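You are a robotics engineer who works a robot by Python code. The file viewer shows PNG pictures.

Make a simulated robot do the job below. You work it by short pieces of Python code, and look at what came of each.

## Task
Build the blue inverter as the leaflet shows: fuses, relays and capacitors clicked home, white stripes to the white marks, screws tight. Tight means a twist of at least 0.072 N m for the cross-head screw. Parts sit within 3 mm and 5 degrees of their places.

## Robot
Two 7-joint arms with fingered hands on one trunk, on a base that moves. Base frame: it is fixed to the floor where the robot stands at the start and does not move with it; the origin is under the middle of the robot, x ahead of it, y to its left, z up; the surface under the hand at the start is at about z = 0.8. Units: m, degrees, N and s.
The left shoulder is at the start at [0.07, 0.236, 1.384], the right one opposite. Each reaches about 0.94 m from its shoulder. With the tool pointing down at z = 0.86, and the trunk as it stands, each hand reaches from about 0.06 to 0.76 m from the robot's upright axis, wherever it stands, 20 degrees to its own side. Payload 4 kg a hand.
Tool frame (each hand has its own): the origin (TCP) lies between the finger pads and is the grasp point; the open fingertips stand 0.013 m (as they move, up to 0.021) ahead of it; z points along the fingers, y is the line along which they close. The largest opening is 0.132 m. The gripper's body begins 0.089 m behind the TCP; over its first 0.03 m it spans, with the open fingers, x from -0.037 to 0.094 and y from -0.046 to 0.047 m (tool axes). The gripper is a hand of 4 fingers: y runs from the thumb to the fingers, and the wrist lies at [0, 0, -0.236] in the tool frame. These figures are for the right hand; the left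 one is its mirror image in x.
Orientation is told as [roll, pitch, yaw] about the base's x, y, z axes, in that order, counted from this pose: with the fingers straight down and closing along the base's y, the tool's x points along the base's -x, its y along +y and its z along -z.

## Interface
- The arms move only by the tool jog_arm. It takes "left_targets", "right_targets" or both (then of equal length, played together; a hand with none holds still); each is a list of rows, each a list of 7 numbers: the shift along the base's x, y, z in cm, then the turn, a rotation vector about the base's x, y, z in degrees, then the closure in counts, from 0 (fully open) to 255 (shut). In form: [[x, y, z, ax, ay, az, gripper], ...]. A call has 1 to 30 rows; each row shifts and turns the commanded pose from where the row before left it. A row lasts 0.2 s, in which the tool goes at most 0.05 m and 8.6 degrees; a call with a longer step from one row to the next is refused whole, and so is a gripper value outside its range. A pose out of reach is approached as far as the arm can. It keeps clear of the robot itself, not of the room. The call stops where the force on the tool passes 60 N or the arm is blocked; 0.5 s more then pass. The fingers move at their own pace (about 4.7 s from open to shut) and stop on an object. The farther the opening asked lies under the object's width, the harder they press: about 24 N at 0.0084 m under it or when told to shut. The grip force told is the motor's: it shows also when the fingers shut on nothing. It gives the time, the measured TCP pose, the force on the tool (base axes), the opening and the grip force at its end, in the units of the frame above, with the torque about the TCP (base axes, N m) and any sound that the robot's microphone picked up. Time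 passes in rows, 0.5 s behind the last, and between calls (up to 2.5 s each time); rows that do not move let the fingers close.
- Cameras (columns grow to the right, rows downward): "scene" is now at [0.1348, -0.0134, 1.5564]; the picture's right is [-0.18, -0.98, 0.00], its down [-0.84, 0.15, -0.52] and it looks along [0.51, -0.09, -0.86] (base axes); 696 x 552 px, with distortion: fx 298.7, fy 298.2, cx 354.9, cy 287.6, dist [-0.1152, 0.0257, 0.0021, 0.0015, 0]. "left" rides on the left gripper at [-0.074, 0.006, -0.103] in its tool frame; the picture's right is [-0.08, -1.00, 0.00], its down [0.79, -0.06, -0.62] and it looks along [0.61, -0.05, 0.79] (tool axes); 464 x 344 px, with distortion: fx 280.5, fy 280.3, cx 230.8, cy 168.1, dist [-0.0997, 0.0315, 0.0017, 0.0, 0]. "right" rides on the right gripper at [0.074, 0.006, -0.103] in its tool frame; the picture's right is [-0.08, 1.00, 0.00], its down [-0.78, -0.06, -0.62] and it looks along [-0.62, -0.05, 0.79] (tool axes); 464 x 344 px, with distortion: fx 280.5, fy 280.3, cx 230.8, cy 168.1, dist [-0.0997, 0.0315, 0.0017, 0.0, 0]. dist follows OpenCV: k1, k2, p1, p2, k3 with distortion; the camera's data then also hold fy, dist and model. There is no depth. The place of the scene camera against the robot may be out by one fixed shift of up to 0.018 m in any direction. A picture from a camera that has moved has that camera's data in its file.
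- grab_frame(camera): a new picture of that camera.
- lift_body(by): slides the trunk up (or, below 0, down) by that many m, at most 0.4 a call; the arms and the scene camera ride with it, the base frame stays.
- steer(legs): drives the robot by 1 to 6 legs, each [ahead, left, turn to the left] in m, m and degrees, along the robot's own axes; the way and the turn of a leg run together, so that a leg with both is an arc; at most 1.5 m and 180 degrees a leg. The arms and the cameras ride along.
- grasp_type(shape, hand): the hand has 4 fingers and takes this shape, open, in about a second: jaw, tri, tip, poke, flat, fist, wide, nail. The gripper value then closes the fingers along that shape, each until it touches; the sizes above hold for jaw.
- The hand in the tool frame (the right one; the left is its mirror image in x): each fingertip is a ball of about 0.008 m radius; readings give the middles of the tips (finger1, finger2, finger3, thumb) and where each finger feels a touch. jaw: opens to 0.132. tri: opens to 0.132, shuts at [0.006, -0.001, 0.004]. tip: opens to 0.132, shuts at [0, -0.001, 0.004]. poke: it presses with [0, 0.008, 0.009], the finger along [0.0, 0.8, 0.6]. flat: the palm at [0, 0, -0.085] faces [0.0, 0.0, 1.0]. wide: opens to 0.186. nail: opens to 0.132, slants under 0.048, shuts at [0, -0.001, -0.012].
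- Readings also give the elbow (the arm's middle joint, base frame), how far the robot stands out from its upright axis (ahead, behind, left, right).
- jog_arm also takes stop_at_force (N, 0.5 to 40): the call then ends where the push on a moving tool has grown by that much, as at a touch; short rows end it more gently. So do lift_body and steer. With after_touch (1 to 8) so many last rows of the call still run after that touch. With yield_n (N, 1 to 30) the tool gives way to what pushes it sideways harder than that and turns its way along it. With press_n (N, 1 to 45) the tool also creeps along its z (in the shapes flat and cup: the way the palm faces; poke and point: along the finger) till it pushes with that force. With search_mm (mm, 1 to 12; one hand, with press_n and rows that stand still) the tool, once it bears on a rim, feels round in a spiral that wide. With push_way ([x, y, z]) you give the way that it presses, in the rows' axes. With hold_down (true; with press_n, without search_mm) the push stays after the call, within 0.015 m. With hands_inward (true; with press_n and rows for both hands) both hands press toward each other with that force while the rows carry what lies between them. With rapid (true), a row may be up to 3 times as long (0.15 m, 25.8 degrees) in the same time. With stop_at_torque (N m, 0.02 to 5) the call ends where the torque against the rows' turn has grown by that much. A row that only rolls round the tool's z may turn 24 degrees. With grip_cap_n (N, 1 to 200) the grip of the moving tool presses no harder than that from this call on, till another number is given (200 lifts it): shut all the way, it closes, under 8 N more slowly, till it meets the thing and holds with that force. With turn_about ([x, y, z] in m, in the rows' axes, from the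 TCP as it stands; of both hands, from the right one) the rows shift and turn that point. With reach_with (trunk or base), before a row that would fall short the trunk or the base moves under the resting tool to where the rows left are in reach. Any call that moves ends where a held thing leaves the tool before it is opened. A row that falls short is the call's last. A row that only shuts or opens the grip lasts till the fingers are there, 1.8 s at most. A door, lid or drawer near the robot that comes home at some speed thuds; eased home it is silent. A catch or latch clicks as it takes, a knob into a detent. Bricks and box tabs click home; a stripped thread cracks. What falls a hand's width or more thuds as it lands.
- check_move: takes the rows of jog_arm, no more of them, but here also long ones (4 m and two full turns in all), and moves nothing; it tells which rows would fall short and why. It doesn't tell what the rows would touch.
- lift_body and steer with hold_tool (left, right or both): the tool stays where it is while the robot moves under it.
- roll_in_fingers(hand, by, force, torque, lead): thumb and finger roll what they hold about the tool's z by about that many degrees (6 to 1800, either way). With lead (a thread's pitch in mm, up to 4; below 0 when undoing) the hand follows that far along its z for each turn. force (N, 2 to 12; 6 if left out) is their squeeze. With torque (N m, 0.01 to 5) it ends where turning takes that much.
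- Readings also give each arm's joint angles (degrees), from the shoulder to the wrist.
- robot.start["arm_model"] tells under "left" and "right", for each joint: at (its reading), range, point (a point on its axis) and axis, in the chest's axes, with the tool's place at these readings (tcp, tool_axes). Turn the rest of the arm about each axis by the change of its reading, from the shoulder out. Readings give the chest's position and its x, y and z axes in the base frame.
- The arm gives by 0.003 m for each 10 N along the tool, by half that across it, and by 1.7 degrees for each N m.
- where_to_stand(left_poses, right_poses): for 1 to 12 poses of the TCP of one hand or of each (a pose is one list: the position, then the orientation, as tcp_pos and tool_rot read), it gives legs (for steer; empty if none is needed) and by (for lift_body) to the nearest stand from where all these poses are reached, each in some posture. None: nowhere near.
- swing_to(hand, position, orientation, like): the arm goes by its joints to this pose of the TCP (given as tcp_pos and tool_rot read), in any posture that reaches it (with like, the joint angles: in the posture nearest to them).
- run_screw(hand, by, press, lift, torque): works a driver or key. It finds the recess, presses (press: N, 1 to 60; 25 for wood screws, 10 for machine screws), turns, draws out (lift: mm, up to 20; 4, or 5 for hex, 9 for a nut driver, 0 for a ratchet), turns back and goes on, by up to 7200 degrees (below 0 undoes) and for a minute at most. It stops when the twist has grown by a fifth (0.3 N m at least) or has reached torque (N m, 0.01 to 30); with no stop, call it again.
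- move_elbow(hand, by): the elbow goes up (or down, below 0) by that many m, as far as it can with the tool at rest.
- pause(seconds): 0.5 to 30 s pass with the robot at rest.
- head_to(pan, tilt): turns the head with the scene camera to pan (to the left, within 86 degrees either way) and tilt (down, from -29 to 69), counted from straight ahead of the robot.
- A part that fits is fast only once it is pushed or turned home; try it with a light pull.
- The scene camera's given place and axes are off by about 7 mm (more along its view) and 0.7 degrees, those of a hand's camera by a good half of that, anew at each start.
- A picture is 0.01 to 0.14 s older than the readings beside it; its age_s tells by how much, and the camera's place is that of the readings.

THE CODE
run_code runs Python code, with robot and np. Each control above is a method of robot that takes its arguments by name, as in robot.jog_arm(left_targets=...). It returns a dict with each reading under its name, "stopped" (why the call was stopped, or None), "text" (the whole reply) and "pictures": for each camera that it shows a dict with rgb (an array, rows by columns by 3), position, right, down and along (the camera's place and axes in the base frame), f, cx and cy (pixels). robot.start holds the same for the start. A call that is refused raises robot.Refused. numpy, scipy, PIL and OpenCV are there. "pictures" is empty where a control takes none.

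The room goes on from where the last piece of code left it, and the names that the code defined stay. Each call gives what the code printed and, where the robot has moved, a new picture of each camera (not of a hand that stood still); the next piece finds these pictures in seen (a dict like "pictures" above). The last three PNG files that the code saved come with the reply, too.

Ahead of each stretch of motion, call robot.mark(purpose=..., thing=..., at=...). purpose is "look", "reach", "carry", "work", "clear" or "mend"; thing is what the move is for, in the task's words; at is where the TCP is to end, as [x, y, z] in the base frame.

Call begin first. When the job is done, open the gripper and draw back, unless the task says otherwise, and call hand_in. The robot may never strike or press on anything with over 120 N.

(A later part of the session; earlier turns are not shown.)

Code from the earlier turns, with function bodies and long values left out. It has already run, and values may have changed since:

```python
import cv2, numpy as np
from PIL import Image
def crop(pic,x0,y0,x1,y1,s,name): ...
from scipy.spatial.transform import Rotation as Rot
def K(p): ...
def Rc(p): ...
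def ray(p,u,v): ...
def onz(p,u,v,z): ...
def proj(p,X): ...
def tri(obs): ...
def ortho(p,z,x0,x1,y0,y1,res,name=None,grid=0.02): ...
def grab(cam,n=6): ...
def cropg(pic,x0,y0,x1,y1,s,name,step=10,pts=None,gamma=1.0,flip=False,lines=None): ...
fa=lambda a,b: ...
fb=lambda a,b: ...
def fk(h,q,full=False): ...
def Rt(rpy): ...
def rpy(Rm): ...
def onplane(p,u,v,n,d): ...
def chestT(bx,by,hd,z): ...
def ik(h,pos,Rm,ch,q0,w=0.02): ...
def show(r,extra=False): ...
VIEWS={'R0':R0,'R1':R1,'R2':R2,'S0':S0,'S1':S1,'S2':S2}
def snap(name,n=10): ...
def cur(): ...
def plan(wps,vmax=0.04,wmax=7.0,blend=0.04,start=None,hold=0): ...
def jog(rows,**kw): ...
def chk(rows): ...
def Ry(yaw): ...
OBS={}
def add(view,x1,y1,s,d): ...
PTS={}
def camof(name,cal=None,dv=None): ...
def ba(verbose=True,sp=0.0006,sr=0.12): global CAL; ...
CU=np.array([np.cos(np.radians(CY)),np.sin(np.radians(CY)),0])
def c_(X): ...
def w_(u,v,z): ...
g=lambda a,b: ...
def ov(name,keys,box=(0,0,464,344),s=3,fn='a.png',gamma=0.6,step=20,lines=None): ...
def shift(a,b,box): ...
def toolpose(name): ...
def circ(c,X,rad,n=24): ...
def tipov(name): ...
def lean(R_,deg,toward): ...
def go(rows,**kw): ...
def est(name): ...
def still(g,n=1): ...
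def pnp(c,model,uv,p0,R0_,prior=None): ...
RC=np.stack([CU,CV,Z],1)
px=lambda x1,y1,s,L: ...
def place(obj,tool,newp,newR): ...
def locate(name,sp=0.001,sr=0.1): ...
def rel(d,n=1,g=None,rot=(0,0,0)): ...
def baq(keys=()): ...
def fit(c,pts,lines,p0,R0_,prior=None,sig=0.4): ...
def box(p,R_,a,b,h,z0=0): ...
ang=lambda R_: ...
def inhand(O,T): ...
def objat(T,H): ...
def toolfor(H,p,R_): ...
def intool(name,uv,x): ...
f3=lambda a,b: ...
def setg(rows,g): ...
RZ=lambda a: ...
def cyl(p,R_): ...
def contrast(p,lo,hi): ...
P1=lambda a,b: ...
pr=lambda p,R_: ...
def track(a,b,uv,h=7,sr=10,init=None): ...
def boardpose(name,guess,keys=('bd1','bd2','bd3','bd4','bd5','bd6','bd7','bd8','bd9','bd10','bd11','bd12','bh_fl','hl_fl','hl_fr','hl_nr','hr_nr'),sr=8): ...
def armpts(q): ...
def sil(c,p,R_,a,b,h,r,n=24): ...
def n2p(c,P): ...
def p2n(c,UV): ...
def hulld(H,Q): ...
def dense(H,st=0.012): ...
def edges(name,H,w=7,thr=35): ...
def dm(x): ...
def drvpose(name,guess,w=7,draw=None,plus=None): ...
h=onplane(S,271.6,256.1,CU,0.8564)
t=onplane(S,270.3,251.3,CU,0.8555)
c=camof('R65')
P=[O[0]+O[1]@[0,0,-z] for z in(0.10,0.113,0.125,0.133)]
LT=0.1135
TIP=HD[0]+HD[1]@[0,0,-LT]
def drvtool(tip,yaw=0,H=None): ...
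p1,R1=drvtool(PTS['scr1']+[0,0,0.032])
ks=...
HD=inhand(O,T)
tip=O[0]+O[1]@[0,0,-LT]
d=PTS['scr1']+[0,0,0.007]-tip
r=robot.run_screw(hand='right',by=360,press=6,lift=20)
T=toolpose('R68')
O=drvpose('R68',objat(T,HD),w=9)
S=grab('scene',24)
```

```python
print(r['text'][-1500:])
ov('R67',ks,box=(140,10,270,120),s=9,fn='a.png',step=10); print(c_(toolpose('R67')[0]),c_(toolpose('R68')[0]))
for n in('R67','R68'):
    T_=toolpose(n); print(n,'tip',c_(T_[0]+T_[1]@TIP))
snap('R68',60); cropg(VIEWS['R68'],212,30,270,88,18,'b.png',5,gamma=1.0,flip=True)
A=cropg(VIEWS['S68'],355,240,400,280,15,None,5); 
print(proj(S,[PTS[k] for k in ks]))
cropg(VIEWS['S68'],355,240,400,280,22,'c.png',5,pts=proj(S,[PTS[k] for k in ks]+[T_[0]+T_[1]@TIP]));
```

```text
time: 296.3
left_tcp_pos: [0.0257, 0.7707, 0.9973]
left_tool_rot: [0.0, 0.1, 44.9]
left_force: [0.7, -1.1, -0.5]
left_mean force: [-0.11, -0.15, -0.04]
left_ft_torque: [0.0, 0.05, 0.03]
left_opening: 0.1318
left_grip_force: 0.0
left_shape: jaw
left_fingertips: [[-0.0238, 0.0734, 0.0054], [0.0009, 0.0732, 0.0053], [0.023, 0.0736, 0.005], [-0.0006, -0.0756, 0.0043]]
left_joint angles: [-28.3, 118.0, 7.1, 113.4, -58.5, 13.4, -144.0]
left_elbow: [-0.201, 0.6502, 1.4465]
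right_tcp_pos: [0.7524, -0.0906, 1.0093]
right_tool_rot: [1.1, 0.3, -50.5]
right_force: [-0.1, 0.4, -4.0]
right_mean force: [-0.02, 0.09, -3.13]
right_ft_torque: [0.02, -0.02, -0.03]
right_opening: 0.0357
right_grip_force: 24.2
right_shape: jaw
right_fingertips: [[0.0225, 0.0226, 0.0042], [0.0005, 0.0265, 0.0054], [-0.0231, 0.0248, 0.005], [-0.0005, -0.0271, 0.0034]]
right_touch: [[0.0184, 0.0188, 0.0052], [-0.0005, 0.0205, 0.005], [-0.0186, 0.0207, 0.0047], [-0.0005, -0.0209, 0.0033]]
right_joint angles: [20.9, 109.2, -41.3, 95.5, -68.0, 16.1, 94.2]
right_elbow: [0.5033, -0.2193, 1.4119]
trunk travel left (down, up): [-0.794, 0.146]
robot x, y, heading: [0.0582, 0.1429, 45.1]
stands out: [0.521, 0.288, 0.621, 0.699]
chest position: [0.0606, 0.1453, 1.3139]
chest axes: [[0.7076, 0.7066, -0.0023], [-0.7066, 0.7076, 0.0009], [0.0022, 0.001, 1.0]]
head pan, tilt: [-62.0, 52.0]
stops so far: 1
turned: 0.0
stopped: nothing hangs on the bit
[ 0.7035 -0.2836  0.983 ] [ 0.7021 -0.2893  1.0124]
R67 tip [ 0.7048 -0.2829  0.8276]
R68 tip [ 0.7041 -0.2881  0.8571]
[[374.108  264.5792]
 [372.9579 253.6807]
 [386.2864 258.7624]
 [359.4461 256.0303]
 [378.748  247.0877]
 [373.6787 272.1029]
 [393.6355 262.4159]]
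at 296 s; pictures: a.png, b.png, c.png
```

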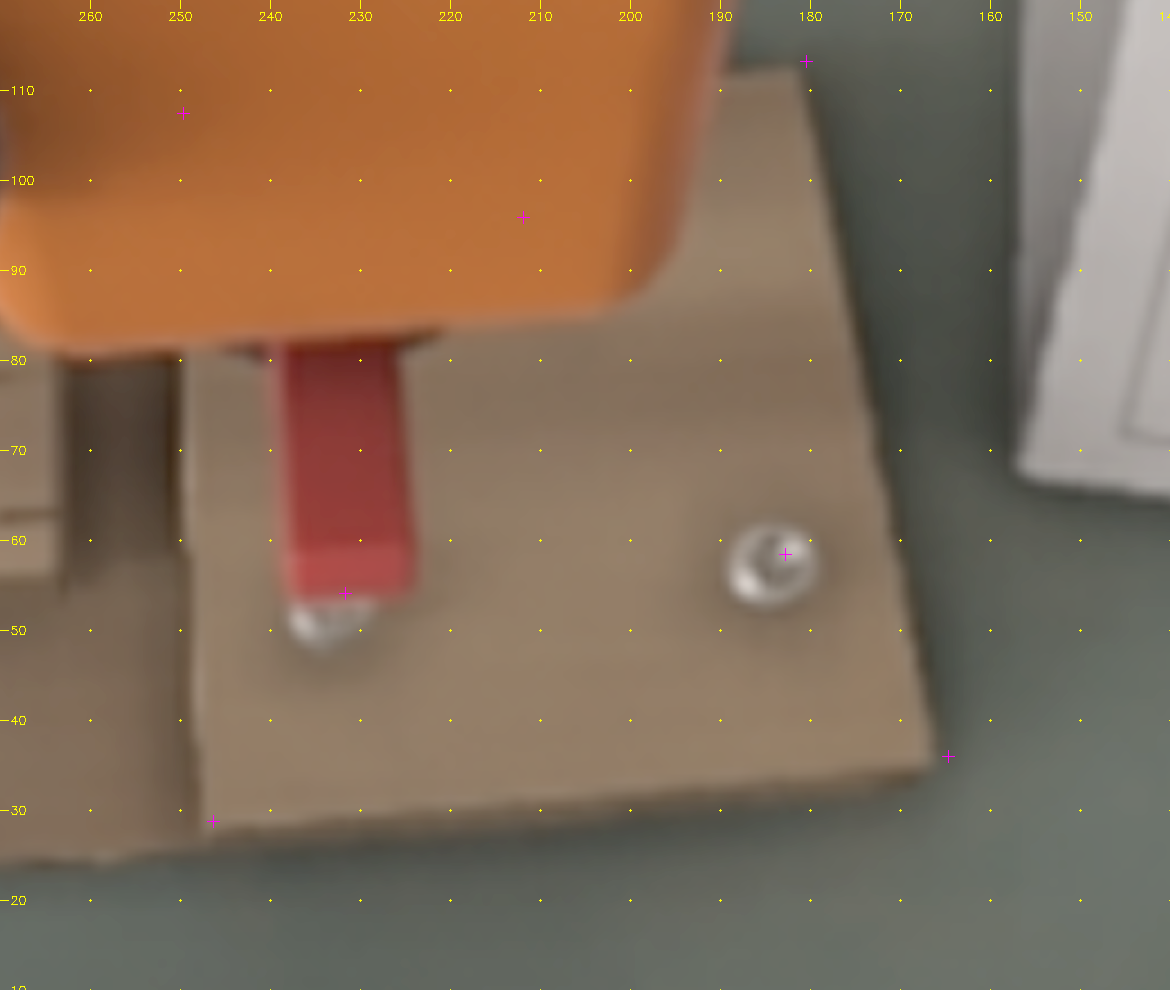

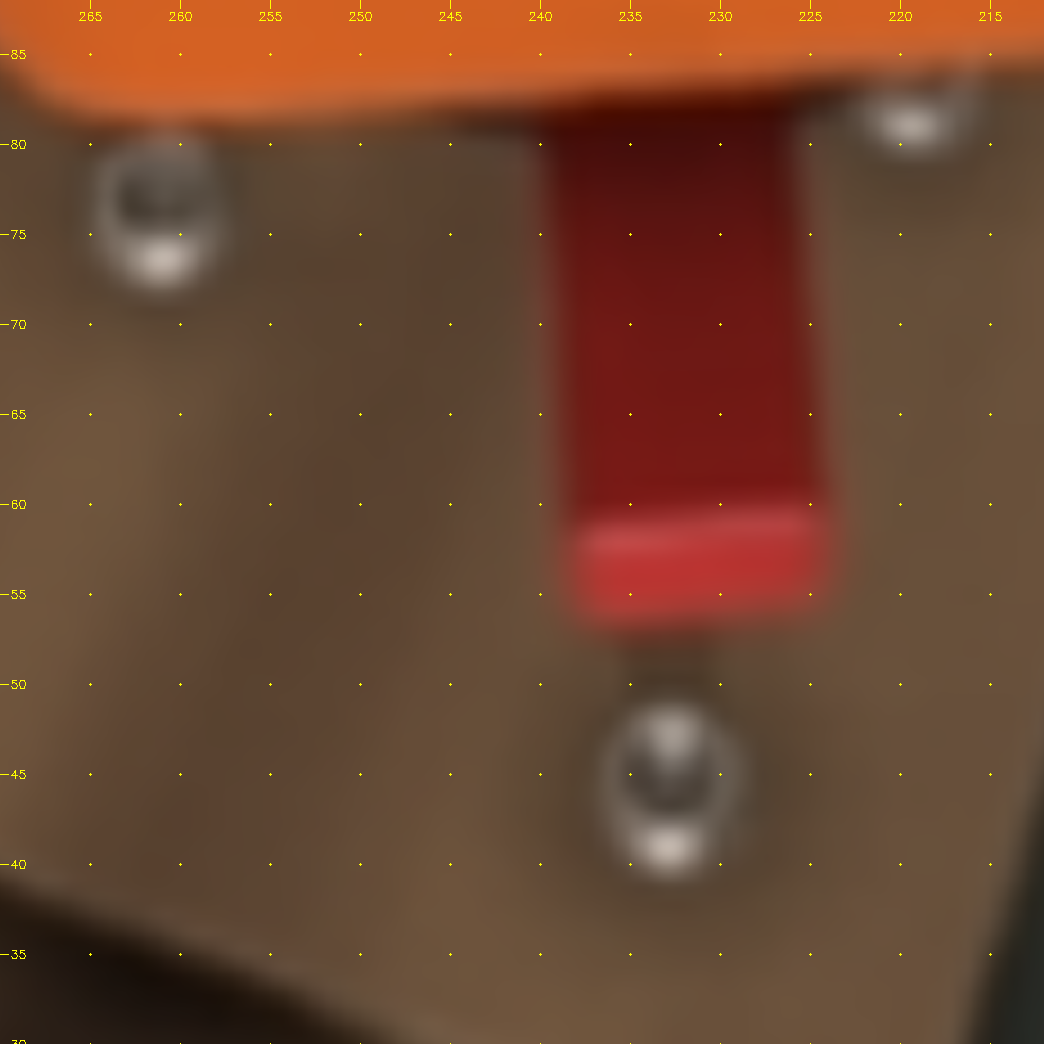

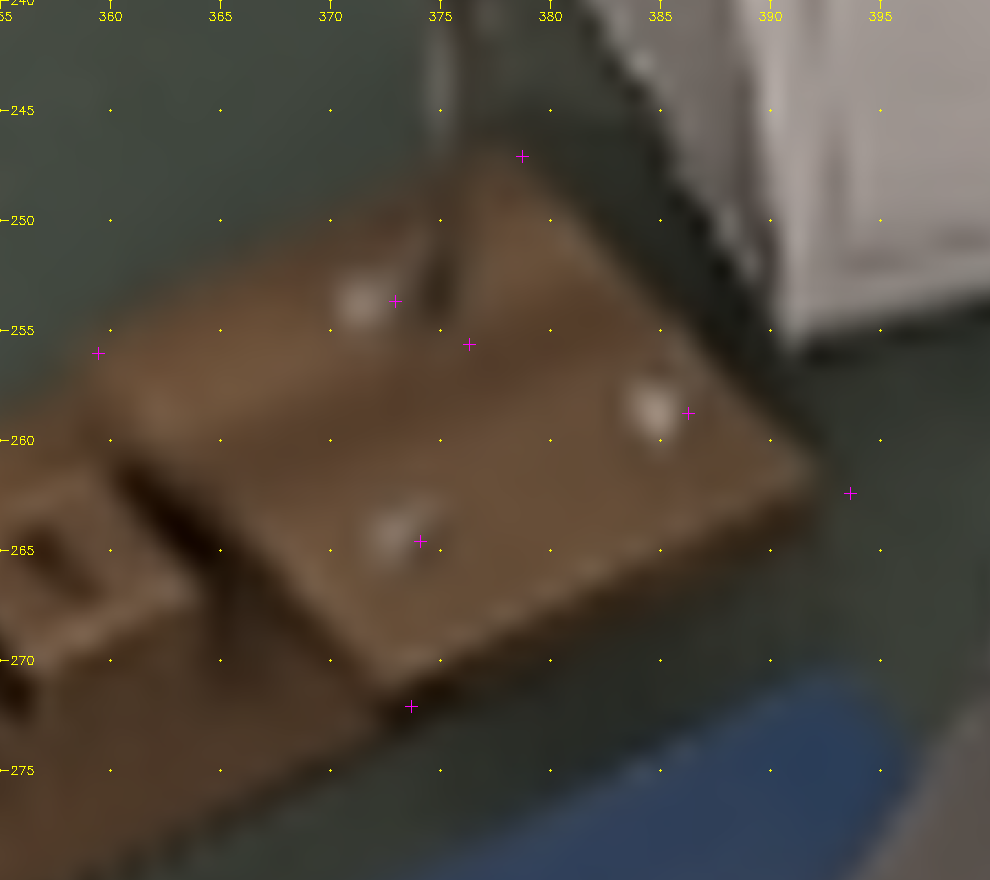

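```python
tiles=[]
for n in VIEWS:
    if n[0]=='R':
        c=camof(n)
        for k in('scr1','scr2','scr3'):
            d=PTS[k]-c['position']; z=d@c['along']
            if z>0 and z/np.linalg.norm(d)>0.65:
                u,v=proj(c,PTS[k])[0]
                if 12<u<452 and 12<v<332 and z<0.33:
                    h=0.013*280/z; im=cropg(VIEWS[n],u-h,v-h,u+h,v+h,200/(2*h),None,0,gamma=0.8,flip=True); im=cv2.resize(im,(200,200)); cv2.putText(im,'%s %s %.2f el%d'%(n,k,z,np.degrees(np.arcsin(-d[2]/np.linalg.norm(d)))),(2,12),0,.45,(255,255,0)); 
                    if im[60:140,60:140].mean()>85: tiles.append(im)
print(len(tiles)); tiles=tiles[:42]
while len(tiles)%7: tiles.append(np.zeros_like(tiles[0]))
Image.fromarray(np.vstack([np.hstack(tiles[i:i+7]) for i in range(0,len(tiles),7)])).save('a.png')
```

```text
43
at 296 s; pictures: a.png
```

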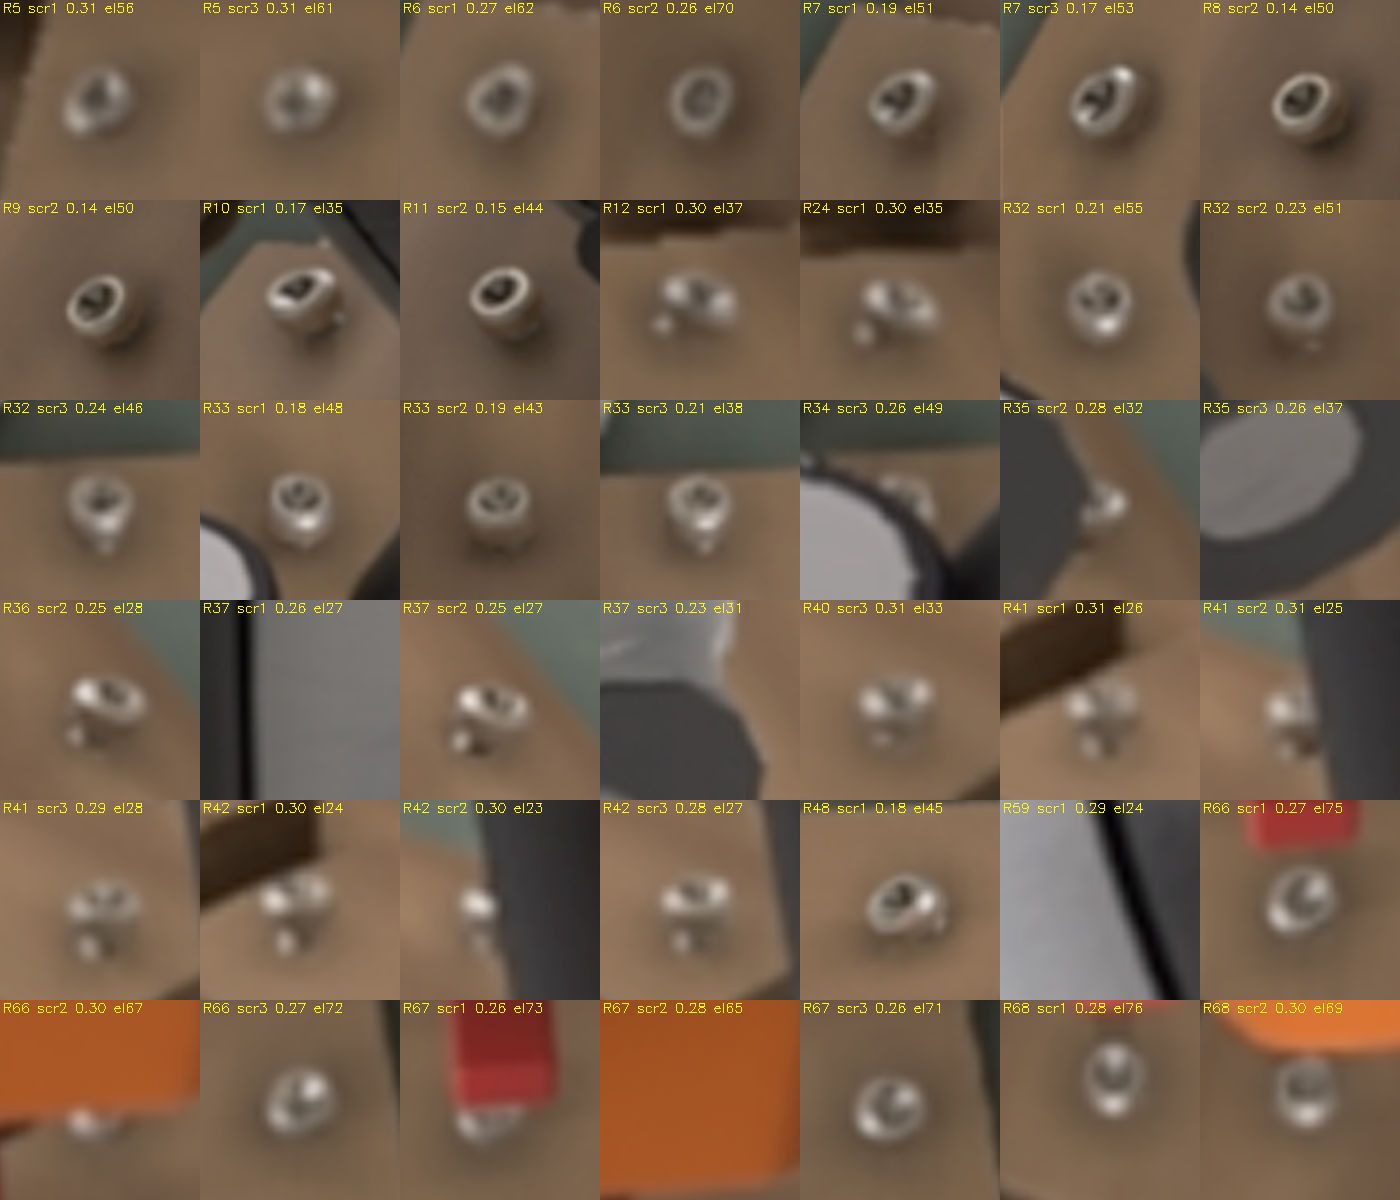

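```python
def st(im,lo=None,hi=None):
    g=cv2.cvtColor(im,cv2.COLOR_RGB2GRAY).astype(float); m=np.median(g); return np.dstack([np.clip((g/m-0.4)/1.2*255,0,255).astype(np.uint8)]*3)
t1=[cropg(VIEWS[n],220,34,245,64,14,None,5,flip=True) for n in('R65','R66','R67','R68')]
Image.fromarray(np.vstack([np.hstack(t1),np.hstack([st(t) for t in t1])])).save('a.png')
S=grab('scene',60); VIEWS['S68']=S
t2=[cropg(VIEWS[n],364,238,390,270,20,None,5) for n in('S68',)]
Image.fromarray(np.hstack(t2+[st(t) for t in t2])).save('b.png')
```

```text
at 296 s; pictures: a.png, b.png
```

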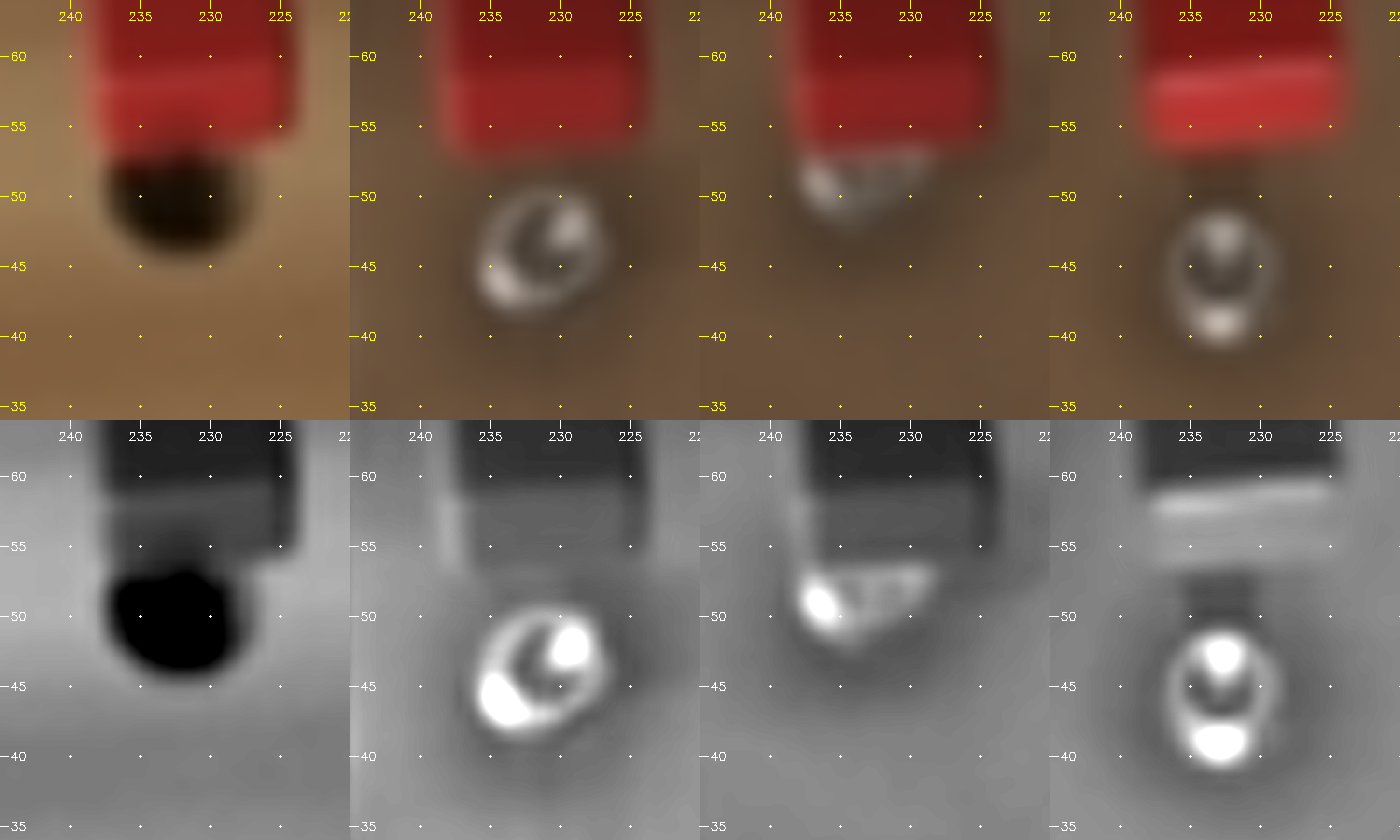

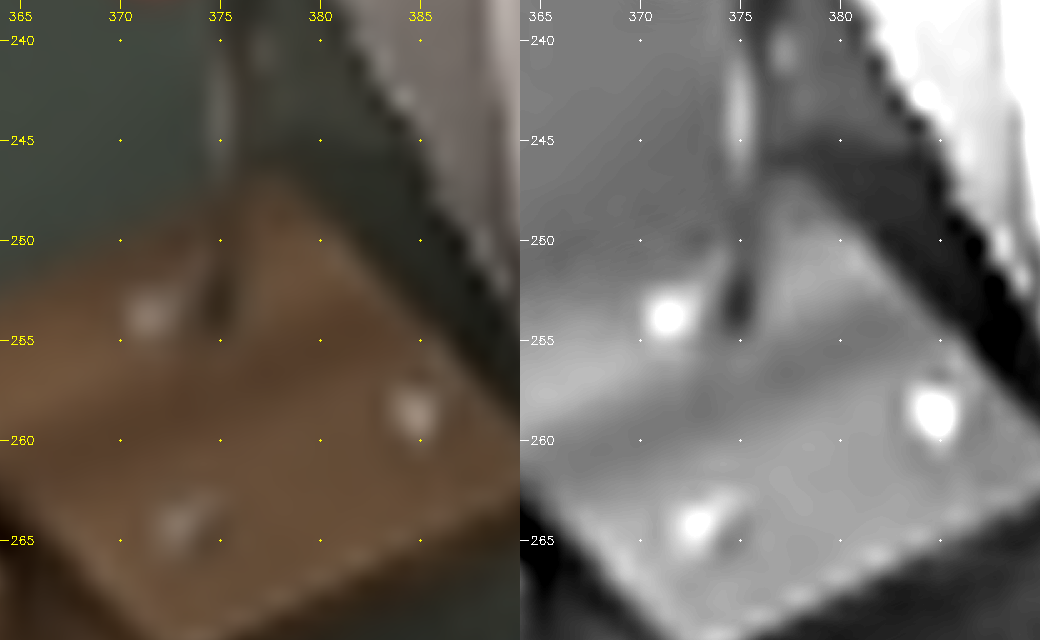

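```python
c=camof('R68'); vis=[k for k in PTS if (PTS[k]-c['position'])@c['along']>0 and 0<proj(c,PTS[k])[0][0]<464 and 0<proj(c,PTS[k])[0][1]<200]
print({k:np.round(proj(c,PTS[k])[0],1).tolist() for k in vis})
ov('R68',vis,box=(185,0,325,100),s=10,fn='a.png',step=10,lines=[[PTS[k] for k in('blk_nr','blk_nl','blk_fl')]])
ov('R68',vis,box=(0,0,140,240),s=5,fn='b.png',step=10)
```

```text
{'blk_fl': [292.6, 46.3], 'blk_fr': [264.3, 107.5], 'blk_nl': [220.5, 18.2], 'blk_nr': [198.9, 86.2], 'cap2': [276.0, 11.4], 'fan_nbl': [305.4, 87.2], 'fan_nbr': [302.5, 97.8], 'fan_tfl': [360.0, 110.8], 'fan_tfr': [354.5, 122.9], 'fan_tnl': [316.1, 105.0], 'fan_tnr': [311.6, 117.1], 'leaf_bl': [220.7, 104.3], 'lid_fr': [119.6, 17.6], 'rel_f': [1.3, 111.8], 'scr1': [234.6, 41.4], 'scr2': [261.9, 75.3], 'scr3': [219.9, 82.5], 'so_fl': [76.8, 160.4], 'tr_fl': [64.0, 74.9], 'tr_fr': [60.3, 132.1], 'tr_nl': [21.6, 63.4], 'tr_nr': [27.5, 121.5], 'wl_top_far': [74.7, 77.2], 'wm_f': [67.6, 128.5], 'wm_n': [33.3, 119.4], 'csn_e': [47.4, 123.5], 'csn_lf': [52.1, 116.6], 'csn_rf': [53.1, 133.3], 'rsf_lf': [13.3, 103.8], 'wf_lf': [68.9, 123.5], 'wf_ln': [63.6, 122.3], 'wf_rf': [68.8, 134.9], 'wf_rn': [63.7, 133.8], 'wn_lf': [34.1, 114.5], 'wn_ln': [28.9, 113.0], 'wn_rf': [35.0, 126.3], 'wn_rn': [30.0, 125.1], 'ks_fr': [276.8, 25.0], 'ks_nr': [250.3, 14.9], 'csf_g1': [69.1, 137.9], 'csn_g1': [35.9, 128.8], 'csn_g2': [47.9, 132.1], 'rsf_rf': [16.0, 126.2]}
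at 296 s; pictures: a.png, b.png
```

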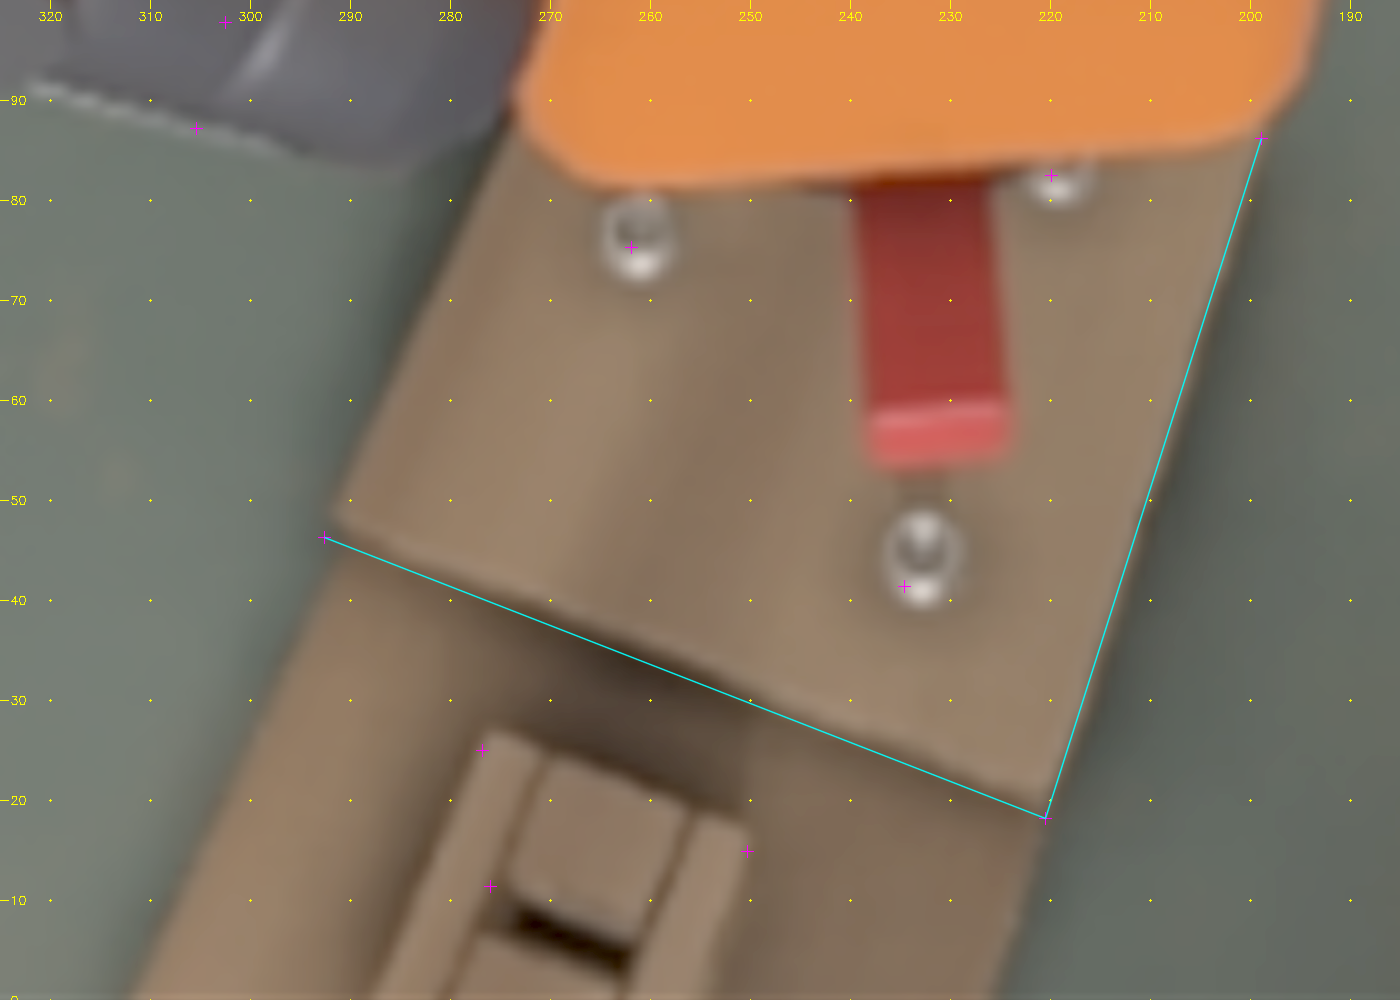

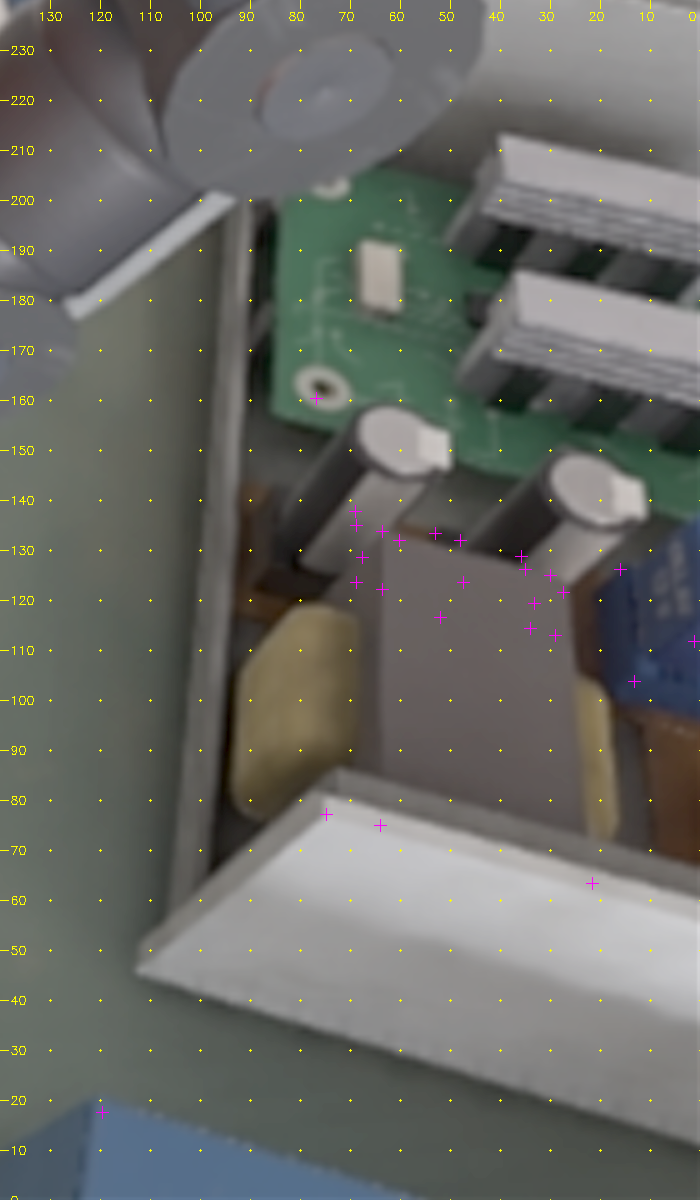

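```python
add('R68',325,100,10,{'blk_fl':(331,517),'blk_nl':(1046,803),'ks_fr':(486,729),'ks_nr':(752,828),'scr2':(639,233)})
T=locate('R68',sp=0.002); O=drvpose('R68',objat(T,HD),w=5); tip=O[0]+O[1]@[0,0,-LT]; print('tip',c_(tip),c_(T[0]+T[1]@TIP))
s1=onz(camof('R68'),232.8,44.5,0.8188); print('scr1 now',c_(s1),c_(PTS['scr1']))
s1=(2*s1+PTS['scr1'])/3
p1,R1=drvtool(s1+[0,0,0.009],yaw=-66)
robot.mark(purpose='mend',thing='first screw',at=[float(x) for x in p1-[0,0,0.011]])
r=go(plan([(p1,R1,None)],start=T,vmax=0.012))
snap('R69',30)
vis=['blk_fl','blk_nl','ks_fr','ks_nr','scr2']
ov('R69',vis+[s1],box=(185,0,325,100),s=10,fn='a.png',step=10)
```

```text
R68 located [-0.8  1.7  0.6] [0.01 0.01 0.04] rms 0.23 vs tcp reading [0.7 1.2 3.6]
R68 n 196 med 0.26 bottom [ 0.7026 -0.2875  0.9713] [  0.57  -0.29 -66.29] | in hand [-0.6 -0.  41.6] [ 0.5  -0.13  0.25]
tip [ 0.7037 -0.2869  0.8578] [ 0.7038 -0.2862  0.8576]
scr1 now [ 0.7048 -0.2853  0.8188] [ 0.7057 -0.2837  0.8186]
t 297.7 stop None | tcp [0.7548, -0.0868, 0.9821] [0.6, 0.1, -51.0] F [0.7, 1.0, -3.1] T [0.01, -0.01, -0.01] open 0.0357 gf 24.5
   q [19.3, 105.9, -41.5, 94.0, -66.8, 13.4, 94.7] elbow [0.5147, -0.2178, 1.3909] v -0.341 chest [0.0606, 0.1453, 1.3139]
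   >> right_touch: [[0.0193, 0.0191, 0.0052], [-0.001, 0.0208, 0.0053], [-0.0185, 0.0207, 0.0045], [0.0006, -0.0205, 0.0034]]
   >> right joints allow a turn about the tool's z of: [80.0, -310.0]
   >> stops so far: 1
at 298 s; pictures: scene, right, a.png
```

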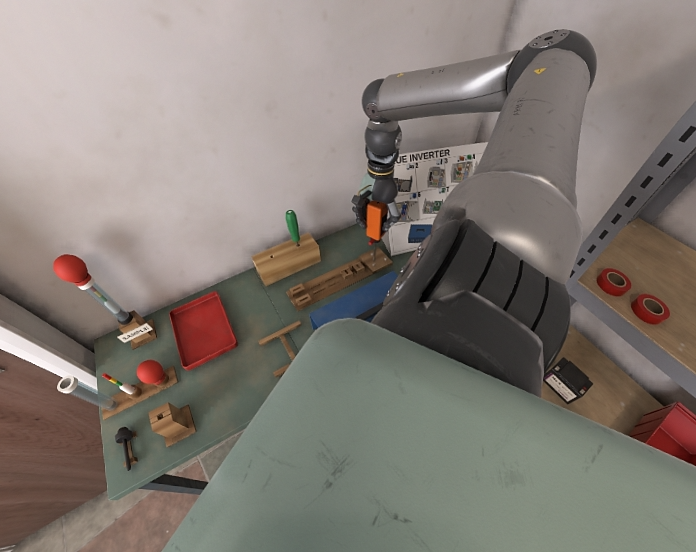

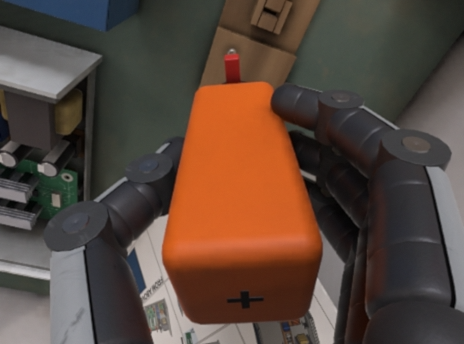

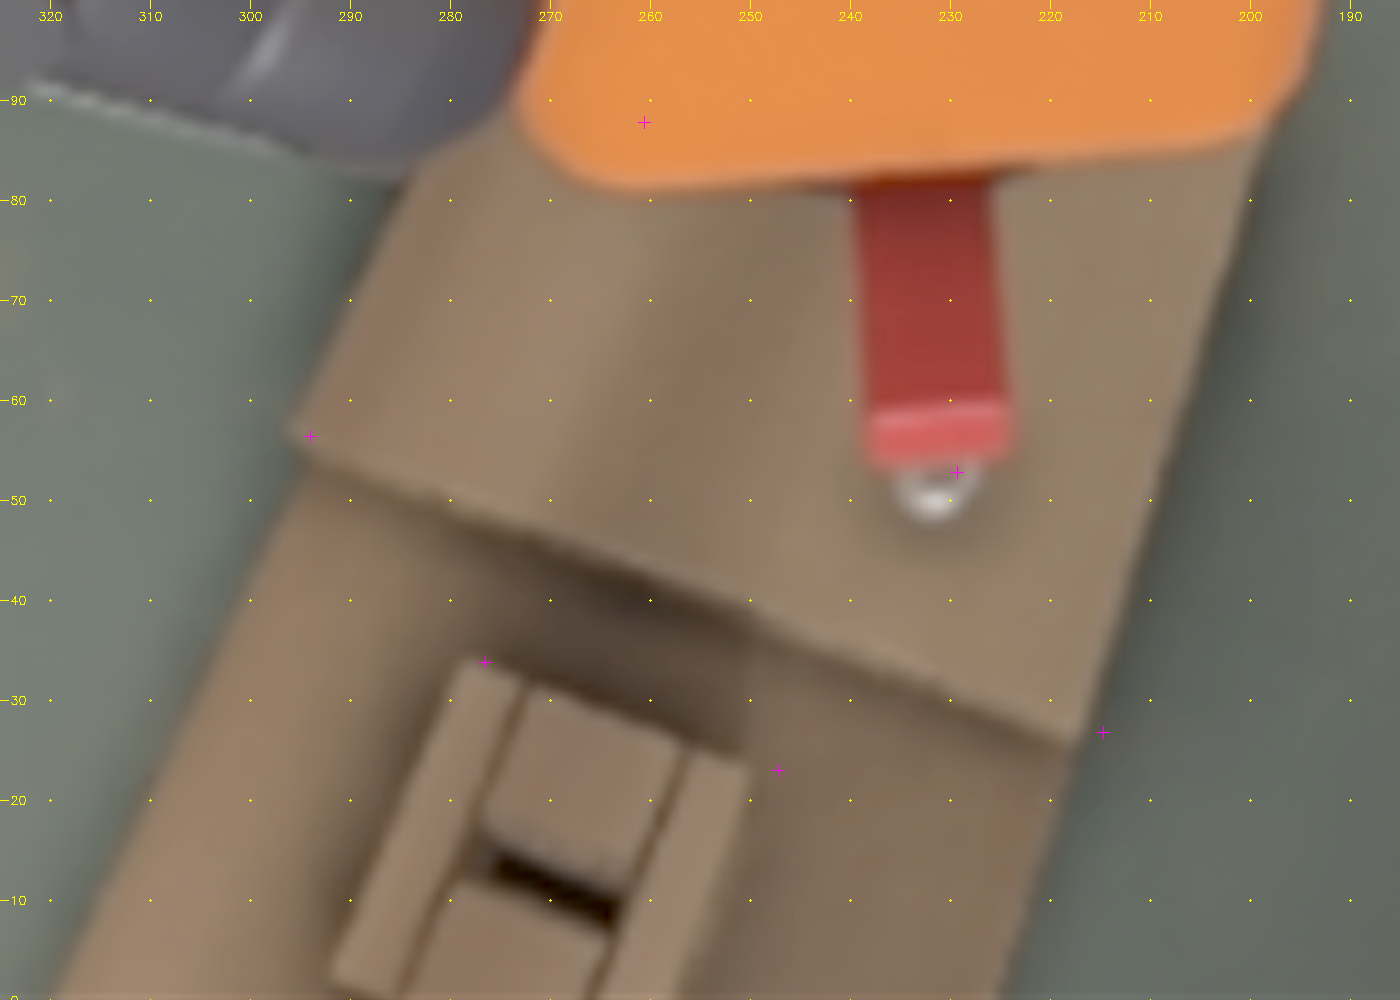

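```python
add('R69',325,100,10,{'blk_fl':(286,438),'blk_nl':(1076,740),'ks_fr':(464,657),'ks_nr':(752,767)})
T=locate('R69',sp=0.002); O=drvpose('R69',objat(T,HD),w=5); tip=(O[0]+O[1]@[0,0,-LT]+T[0]+T[1]@TIP)/2; print('tip',c_(tip))
s1=onz(camof('R69'),231.3,52.6,0.8188); print(c_(s1))
d=s1-tip; d[2]=-0.003
r=jog(rel(d)+rel((0,0,-0.012),8),stop_at_force=2.5)
r=robot.pause(seconds=0.5) if False else r
snap('R70',30); T=toolpose('R70'); print('tip',c_(T[0]+T[1]@TIP))
ov('R70',vis+[s1],box=(185,0,325,100),s=10,fn='a.png',step=10)
```

```text
R69 located [-1.9 -1.1  0.5] [-0.02  0.02  0.02] rms 0.36 vs tcp reading [0.7 0.2 0.4]
R69 n 193 med 0.30 bottom [ 0.7054 -0.2857  0.9409] [  0.03  -0.17 -66.95] | in hand [-0.6 -0.  41.6] [ 0.49 -0.15  0.41]
tip [ 0.7058 -0.2854  0.8273]
[ 0.7046 -0.2848  0.8188]
t 300.0 stop stopped in row 9 (right hand): the force on the tool changed by as much as was asked; the commanded pose now lies on the row's line, as far along as the tool got | tcp [0.7542, -0.0889, 0.9715] [0.6, 0.1, -51.0] F [0.3, -0.7, -2.8] T [0.04, 0.01, -0.01] open 0.0357 gf 23.8
   q [19.1, 105.2, -42.9, 94.0, -65.3, 12.8, 94.8] elbow [0.5116, -0.2135, 1.3894] v -0.336 chest [0.0605, 0.1454, 1.3139]
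   >> right_touch: [[0.0195, 0.0192, 0.0052], [-0.0004, 0.0209, 0.0044], [-0.0185, 0.0205, 0.0053], [0.0001, -0.0213, 0.0028]]
   >> right joints allow a turn about the tool's z of: [80.0, -310.0]
   >> stops so far: 1
   >> stopped in row 9 (right hand): the force on the tool changed by as much as was asked; the commanded pose now lies on the row's line, as far along as the tool got
tip [ 0.7041 -0.2852  0.8167]
at 300 s; pictures: scene, right, a.png
```

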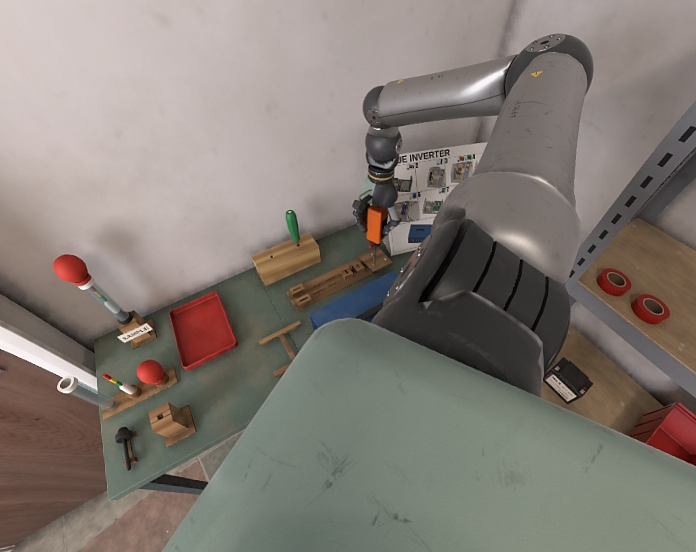

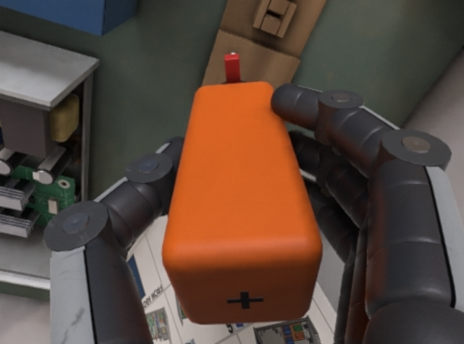

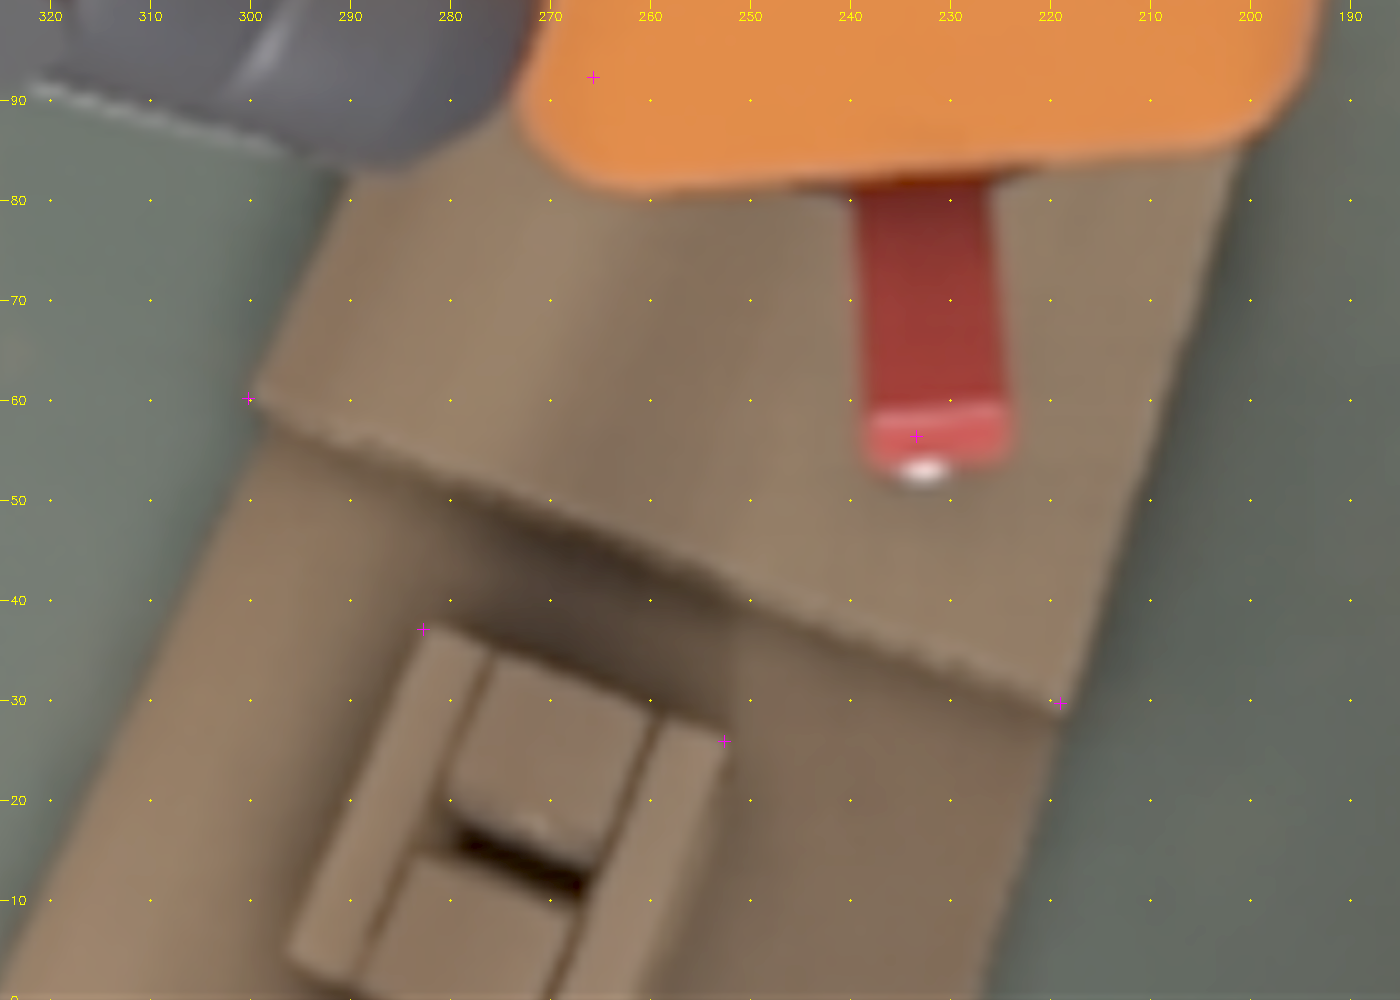

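```python
def tipz(name,n=8):
    snap(name,n); T=est(name); t=T[0]+T[1]@TIP; print(name,'tip',c_(t)); return t
r=jog(still(255,5),press_n=5); tipz('R71')
r=jog(rel((0,0,0),8,rot=(0,0,40))+still(255,3),press_n=5); tipz('R72',20)
Image.fromarray(np.hstack([cropg(VIEWS[n],220,34,245,64,14,None,5,flip=True) for n in('R70','R71','R72')])).save('a.png')
```

```text
t 301.1 stop None | tcp [0.7538, -0.0865, 0.9695] [0.7, 0.0, -51.0] F [0.5, 1.5, 1.9] T [0.08, -0.06, 0.03] open 0.0357 gf 24.2
   q [19.1, 105.2, -42.9, 94.1, -65.1, 12.6, 94.9] elbow [0.5118, -0.2163, 1.3856] v -0.339 chest [0.0587, 0.1453, 1.3142]
   >> right_mean force: [0.15, 0.04, 0.9]
   >> right_touch: [[0.0186, 0.0193, 0.0053], [-0.0004, 0.0214, 0.0055], [-0.0193, 0.0213, 0.0047], [-0.0002, -0.0212, 0.0033]]
   >> right joints allow a turn about the tool's z of: [80.0, -310.0]
   >> stops so far: 1
R71 tip [ 0.7048 -0.2835  0.8155]
t 303.6 stop None | tcp [0.7536, -0.0864, 0.9694] [0.6, 0.1, -11.1] F [-0.3, 1.0, 1.1] T [0.01, 0.0, -0.02] open 0.0357 gf 23.8
   q [13.6, 106.6, -39.9, 94.0, -62.7, 14.7, 55.9] elbow [0.5167, -0.2102, 1.3971] v -0.334 chest [0.0587, 0.1453, 1.3142]
   >> right_mean force: [0.1, 0.19, 2.13]
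   >> right_touch: [[0.0185, 0.0191, 0.0047], [-0.0002, 0.0209, 0.0053], [-0.0188, 0.0214, 0.0051], [0.0001, -0.0208, 0.0028]]
   >> right joints allow a turn about the tool's z of: [120.0, -270.0]
   >> stops so far: 1
R72 tip [ 0.7034 -0.2833  0.8147]
at 304 s; pictures: scene, right, a.png
```

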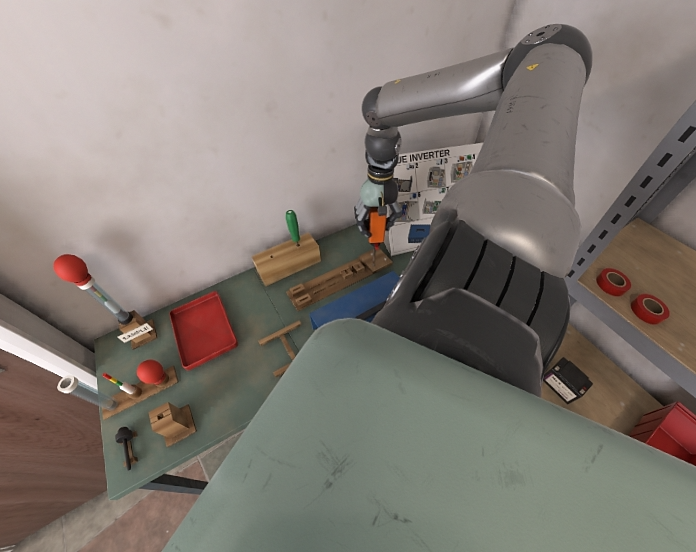

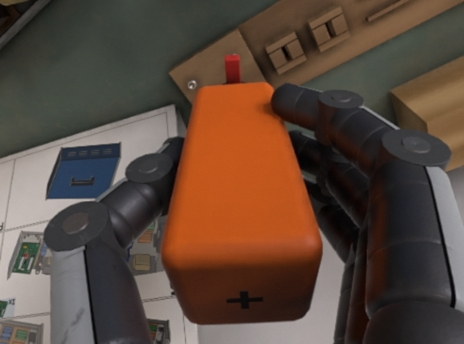

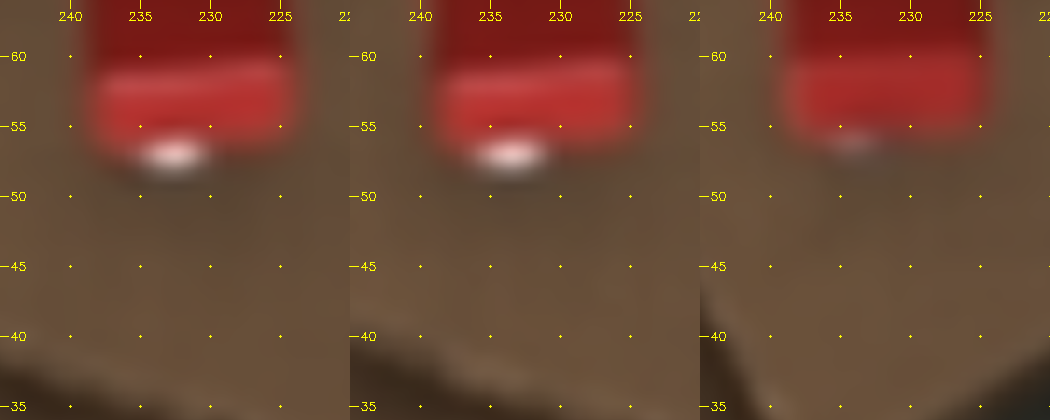

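```python
robot.mark(purpose='carry',thing='first screw',at=[float(x) for x in w_(0.5591,-0.486,1.0)])
r=jog(rel((0,0,.012),6)+rel((0,0,.018),5)); tipz('R73',30)
S=grab('scene',30); VIEWS['S73']=S
Image.fromarray(np.hstack([cropg(VIEWS['R73'],215,30,250,70,16,None,5,flip=True),cropg(S,364,238,390,270,20,None,5)])).save('a.png')
```

```text
t 306.2 stop None | tcp [0.7547, -0.0877, 0.9999] [0.5, 0.1, -11.1] F [-0.2, 0.5, -2.1] T [-0.04, -0.04, 0.0] open 0.0357 gf 24.0
   q [14.6, 109.1, -38.2, 94.8, -65.3, 16.9, 55.9] elbow [0.5091, -0.2103, 1.4151] v -0.333 chest [0.0611, 0.146, 1.3136]
   >> right_touch: [[0.0191, 0.0191, 0.0046], [0.0001, 0.0206, 0.0049], [-0.0194, 0.0211, 0.0048], [-0.0007, -0.0213, 0.0033]]
   >> right joints allow a turn about the tool's z of: [120.0, -260.0]
   >> stops so far: 1
R73 tip [ 0.7038 -0.2847  0.8445]
at 306 s; pictures: scene, right, a.png
```

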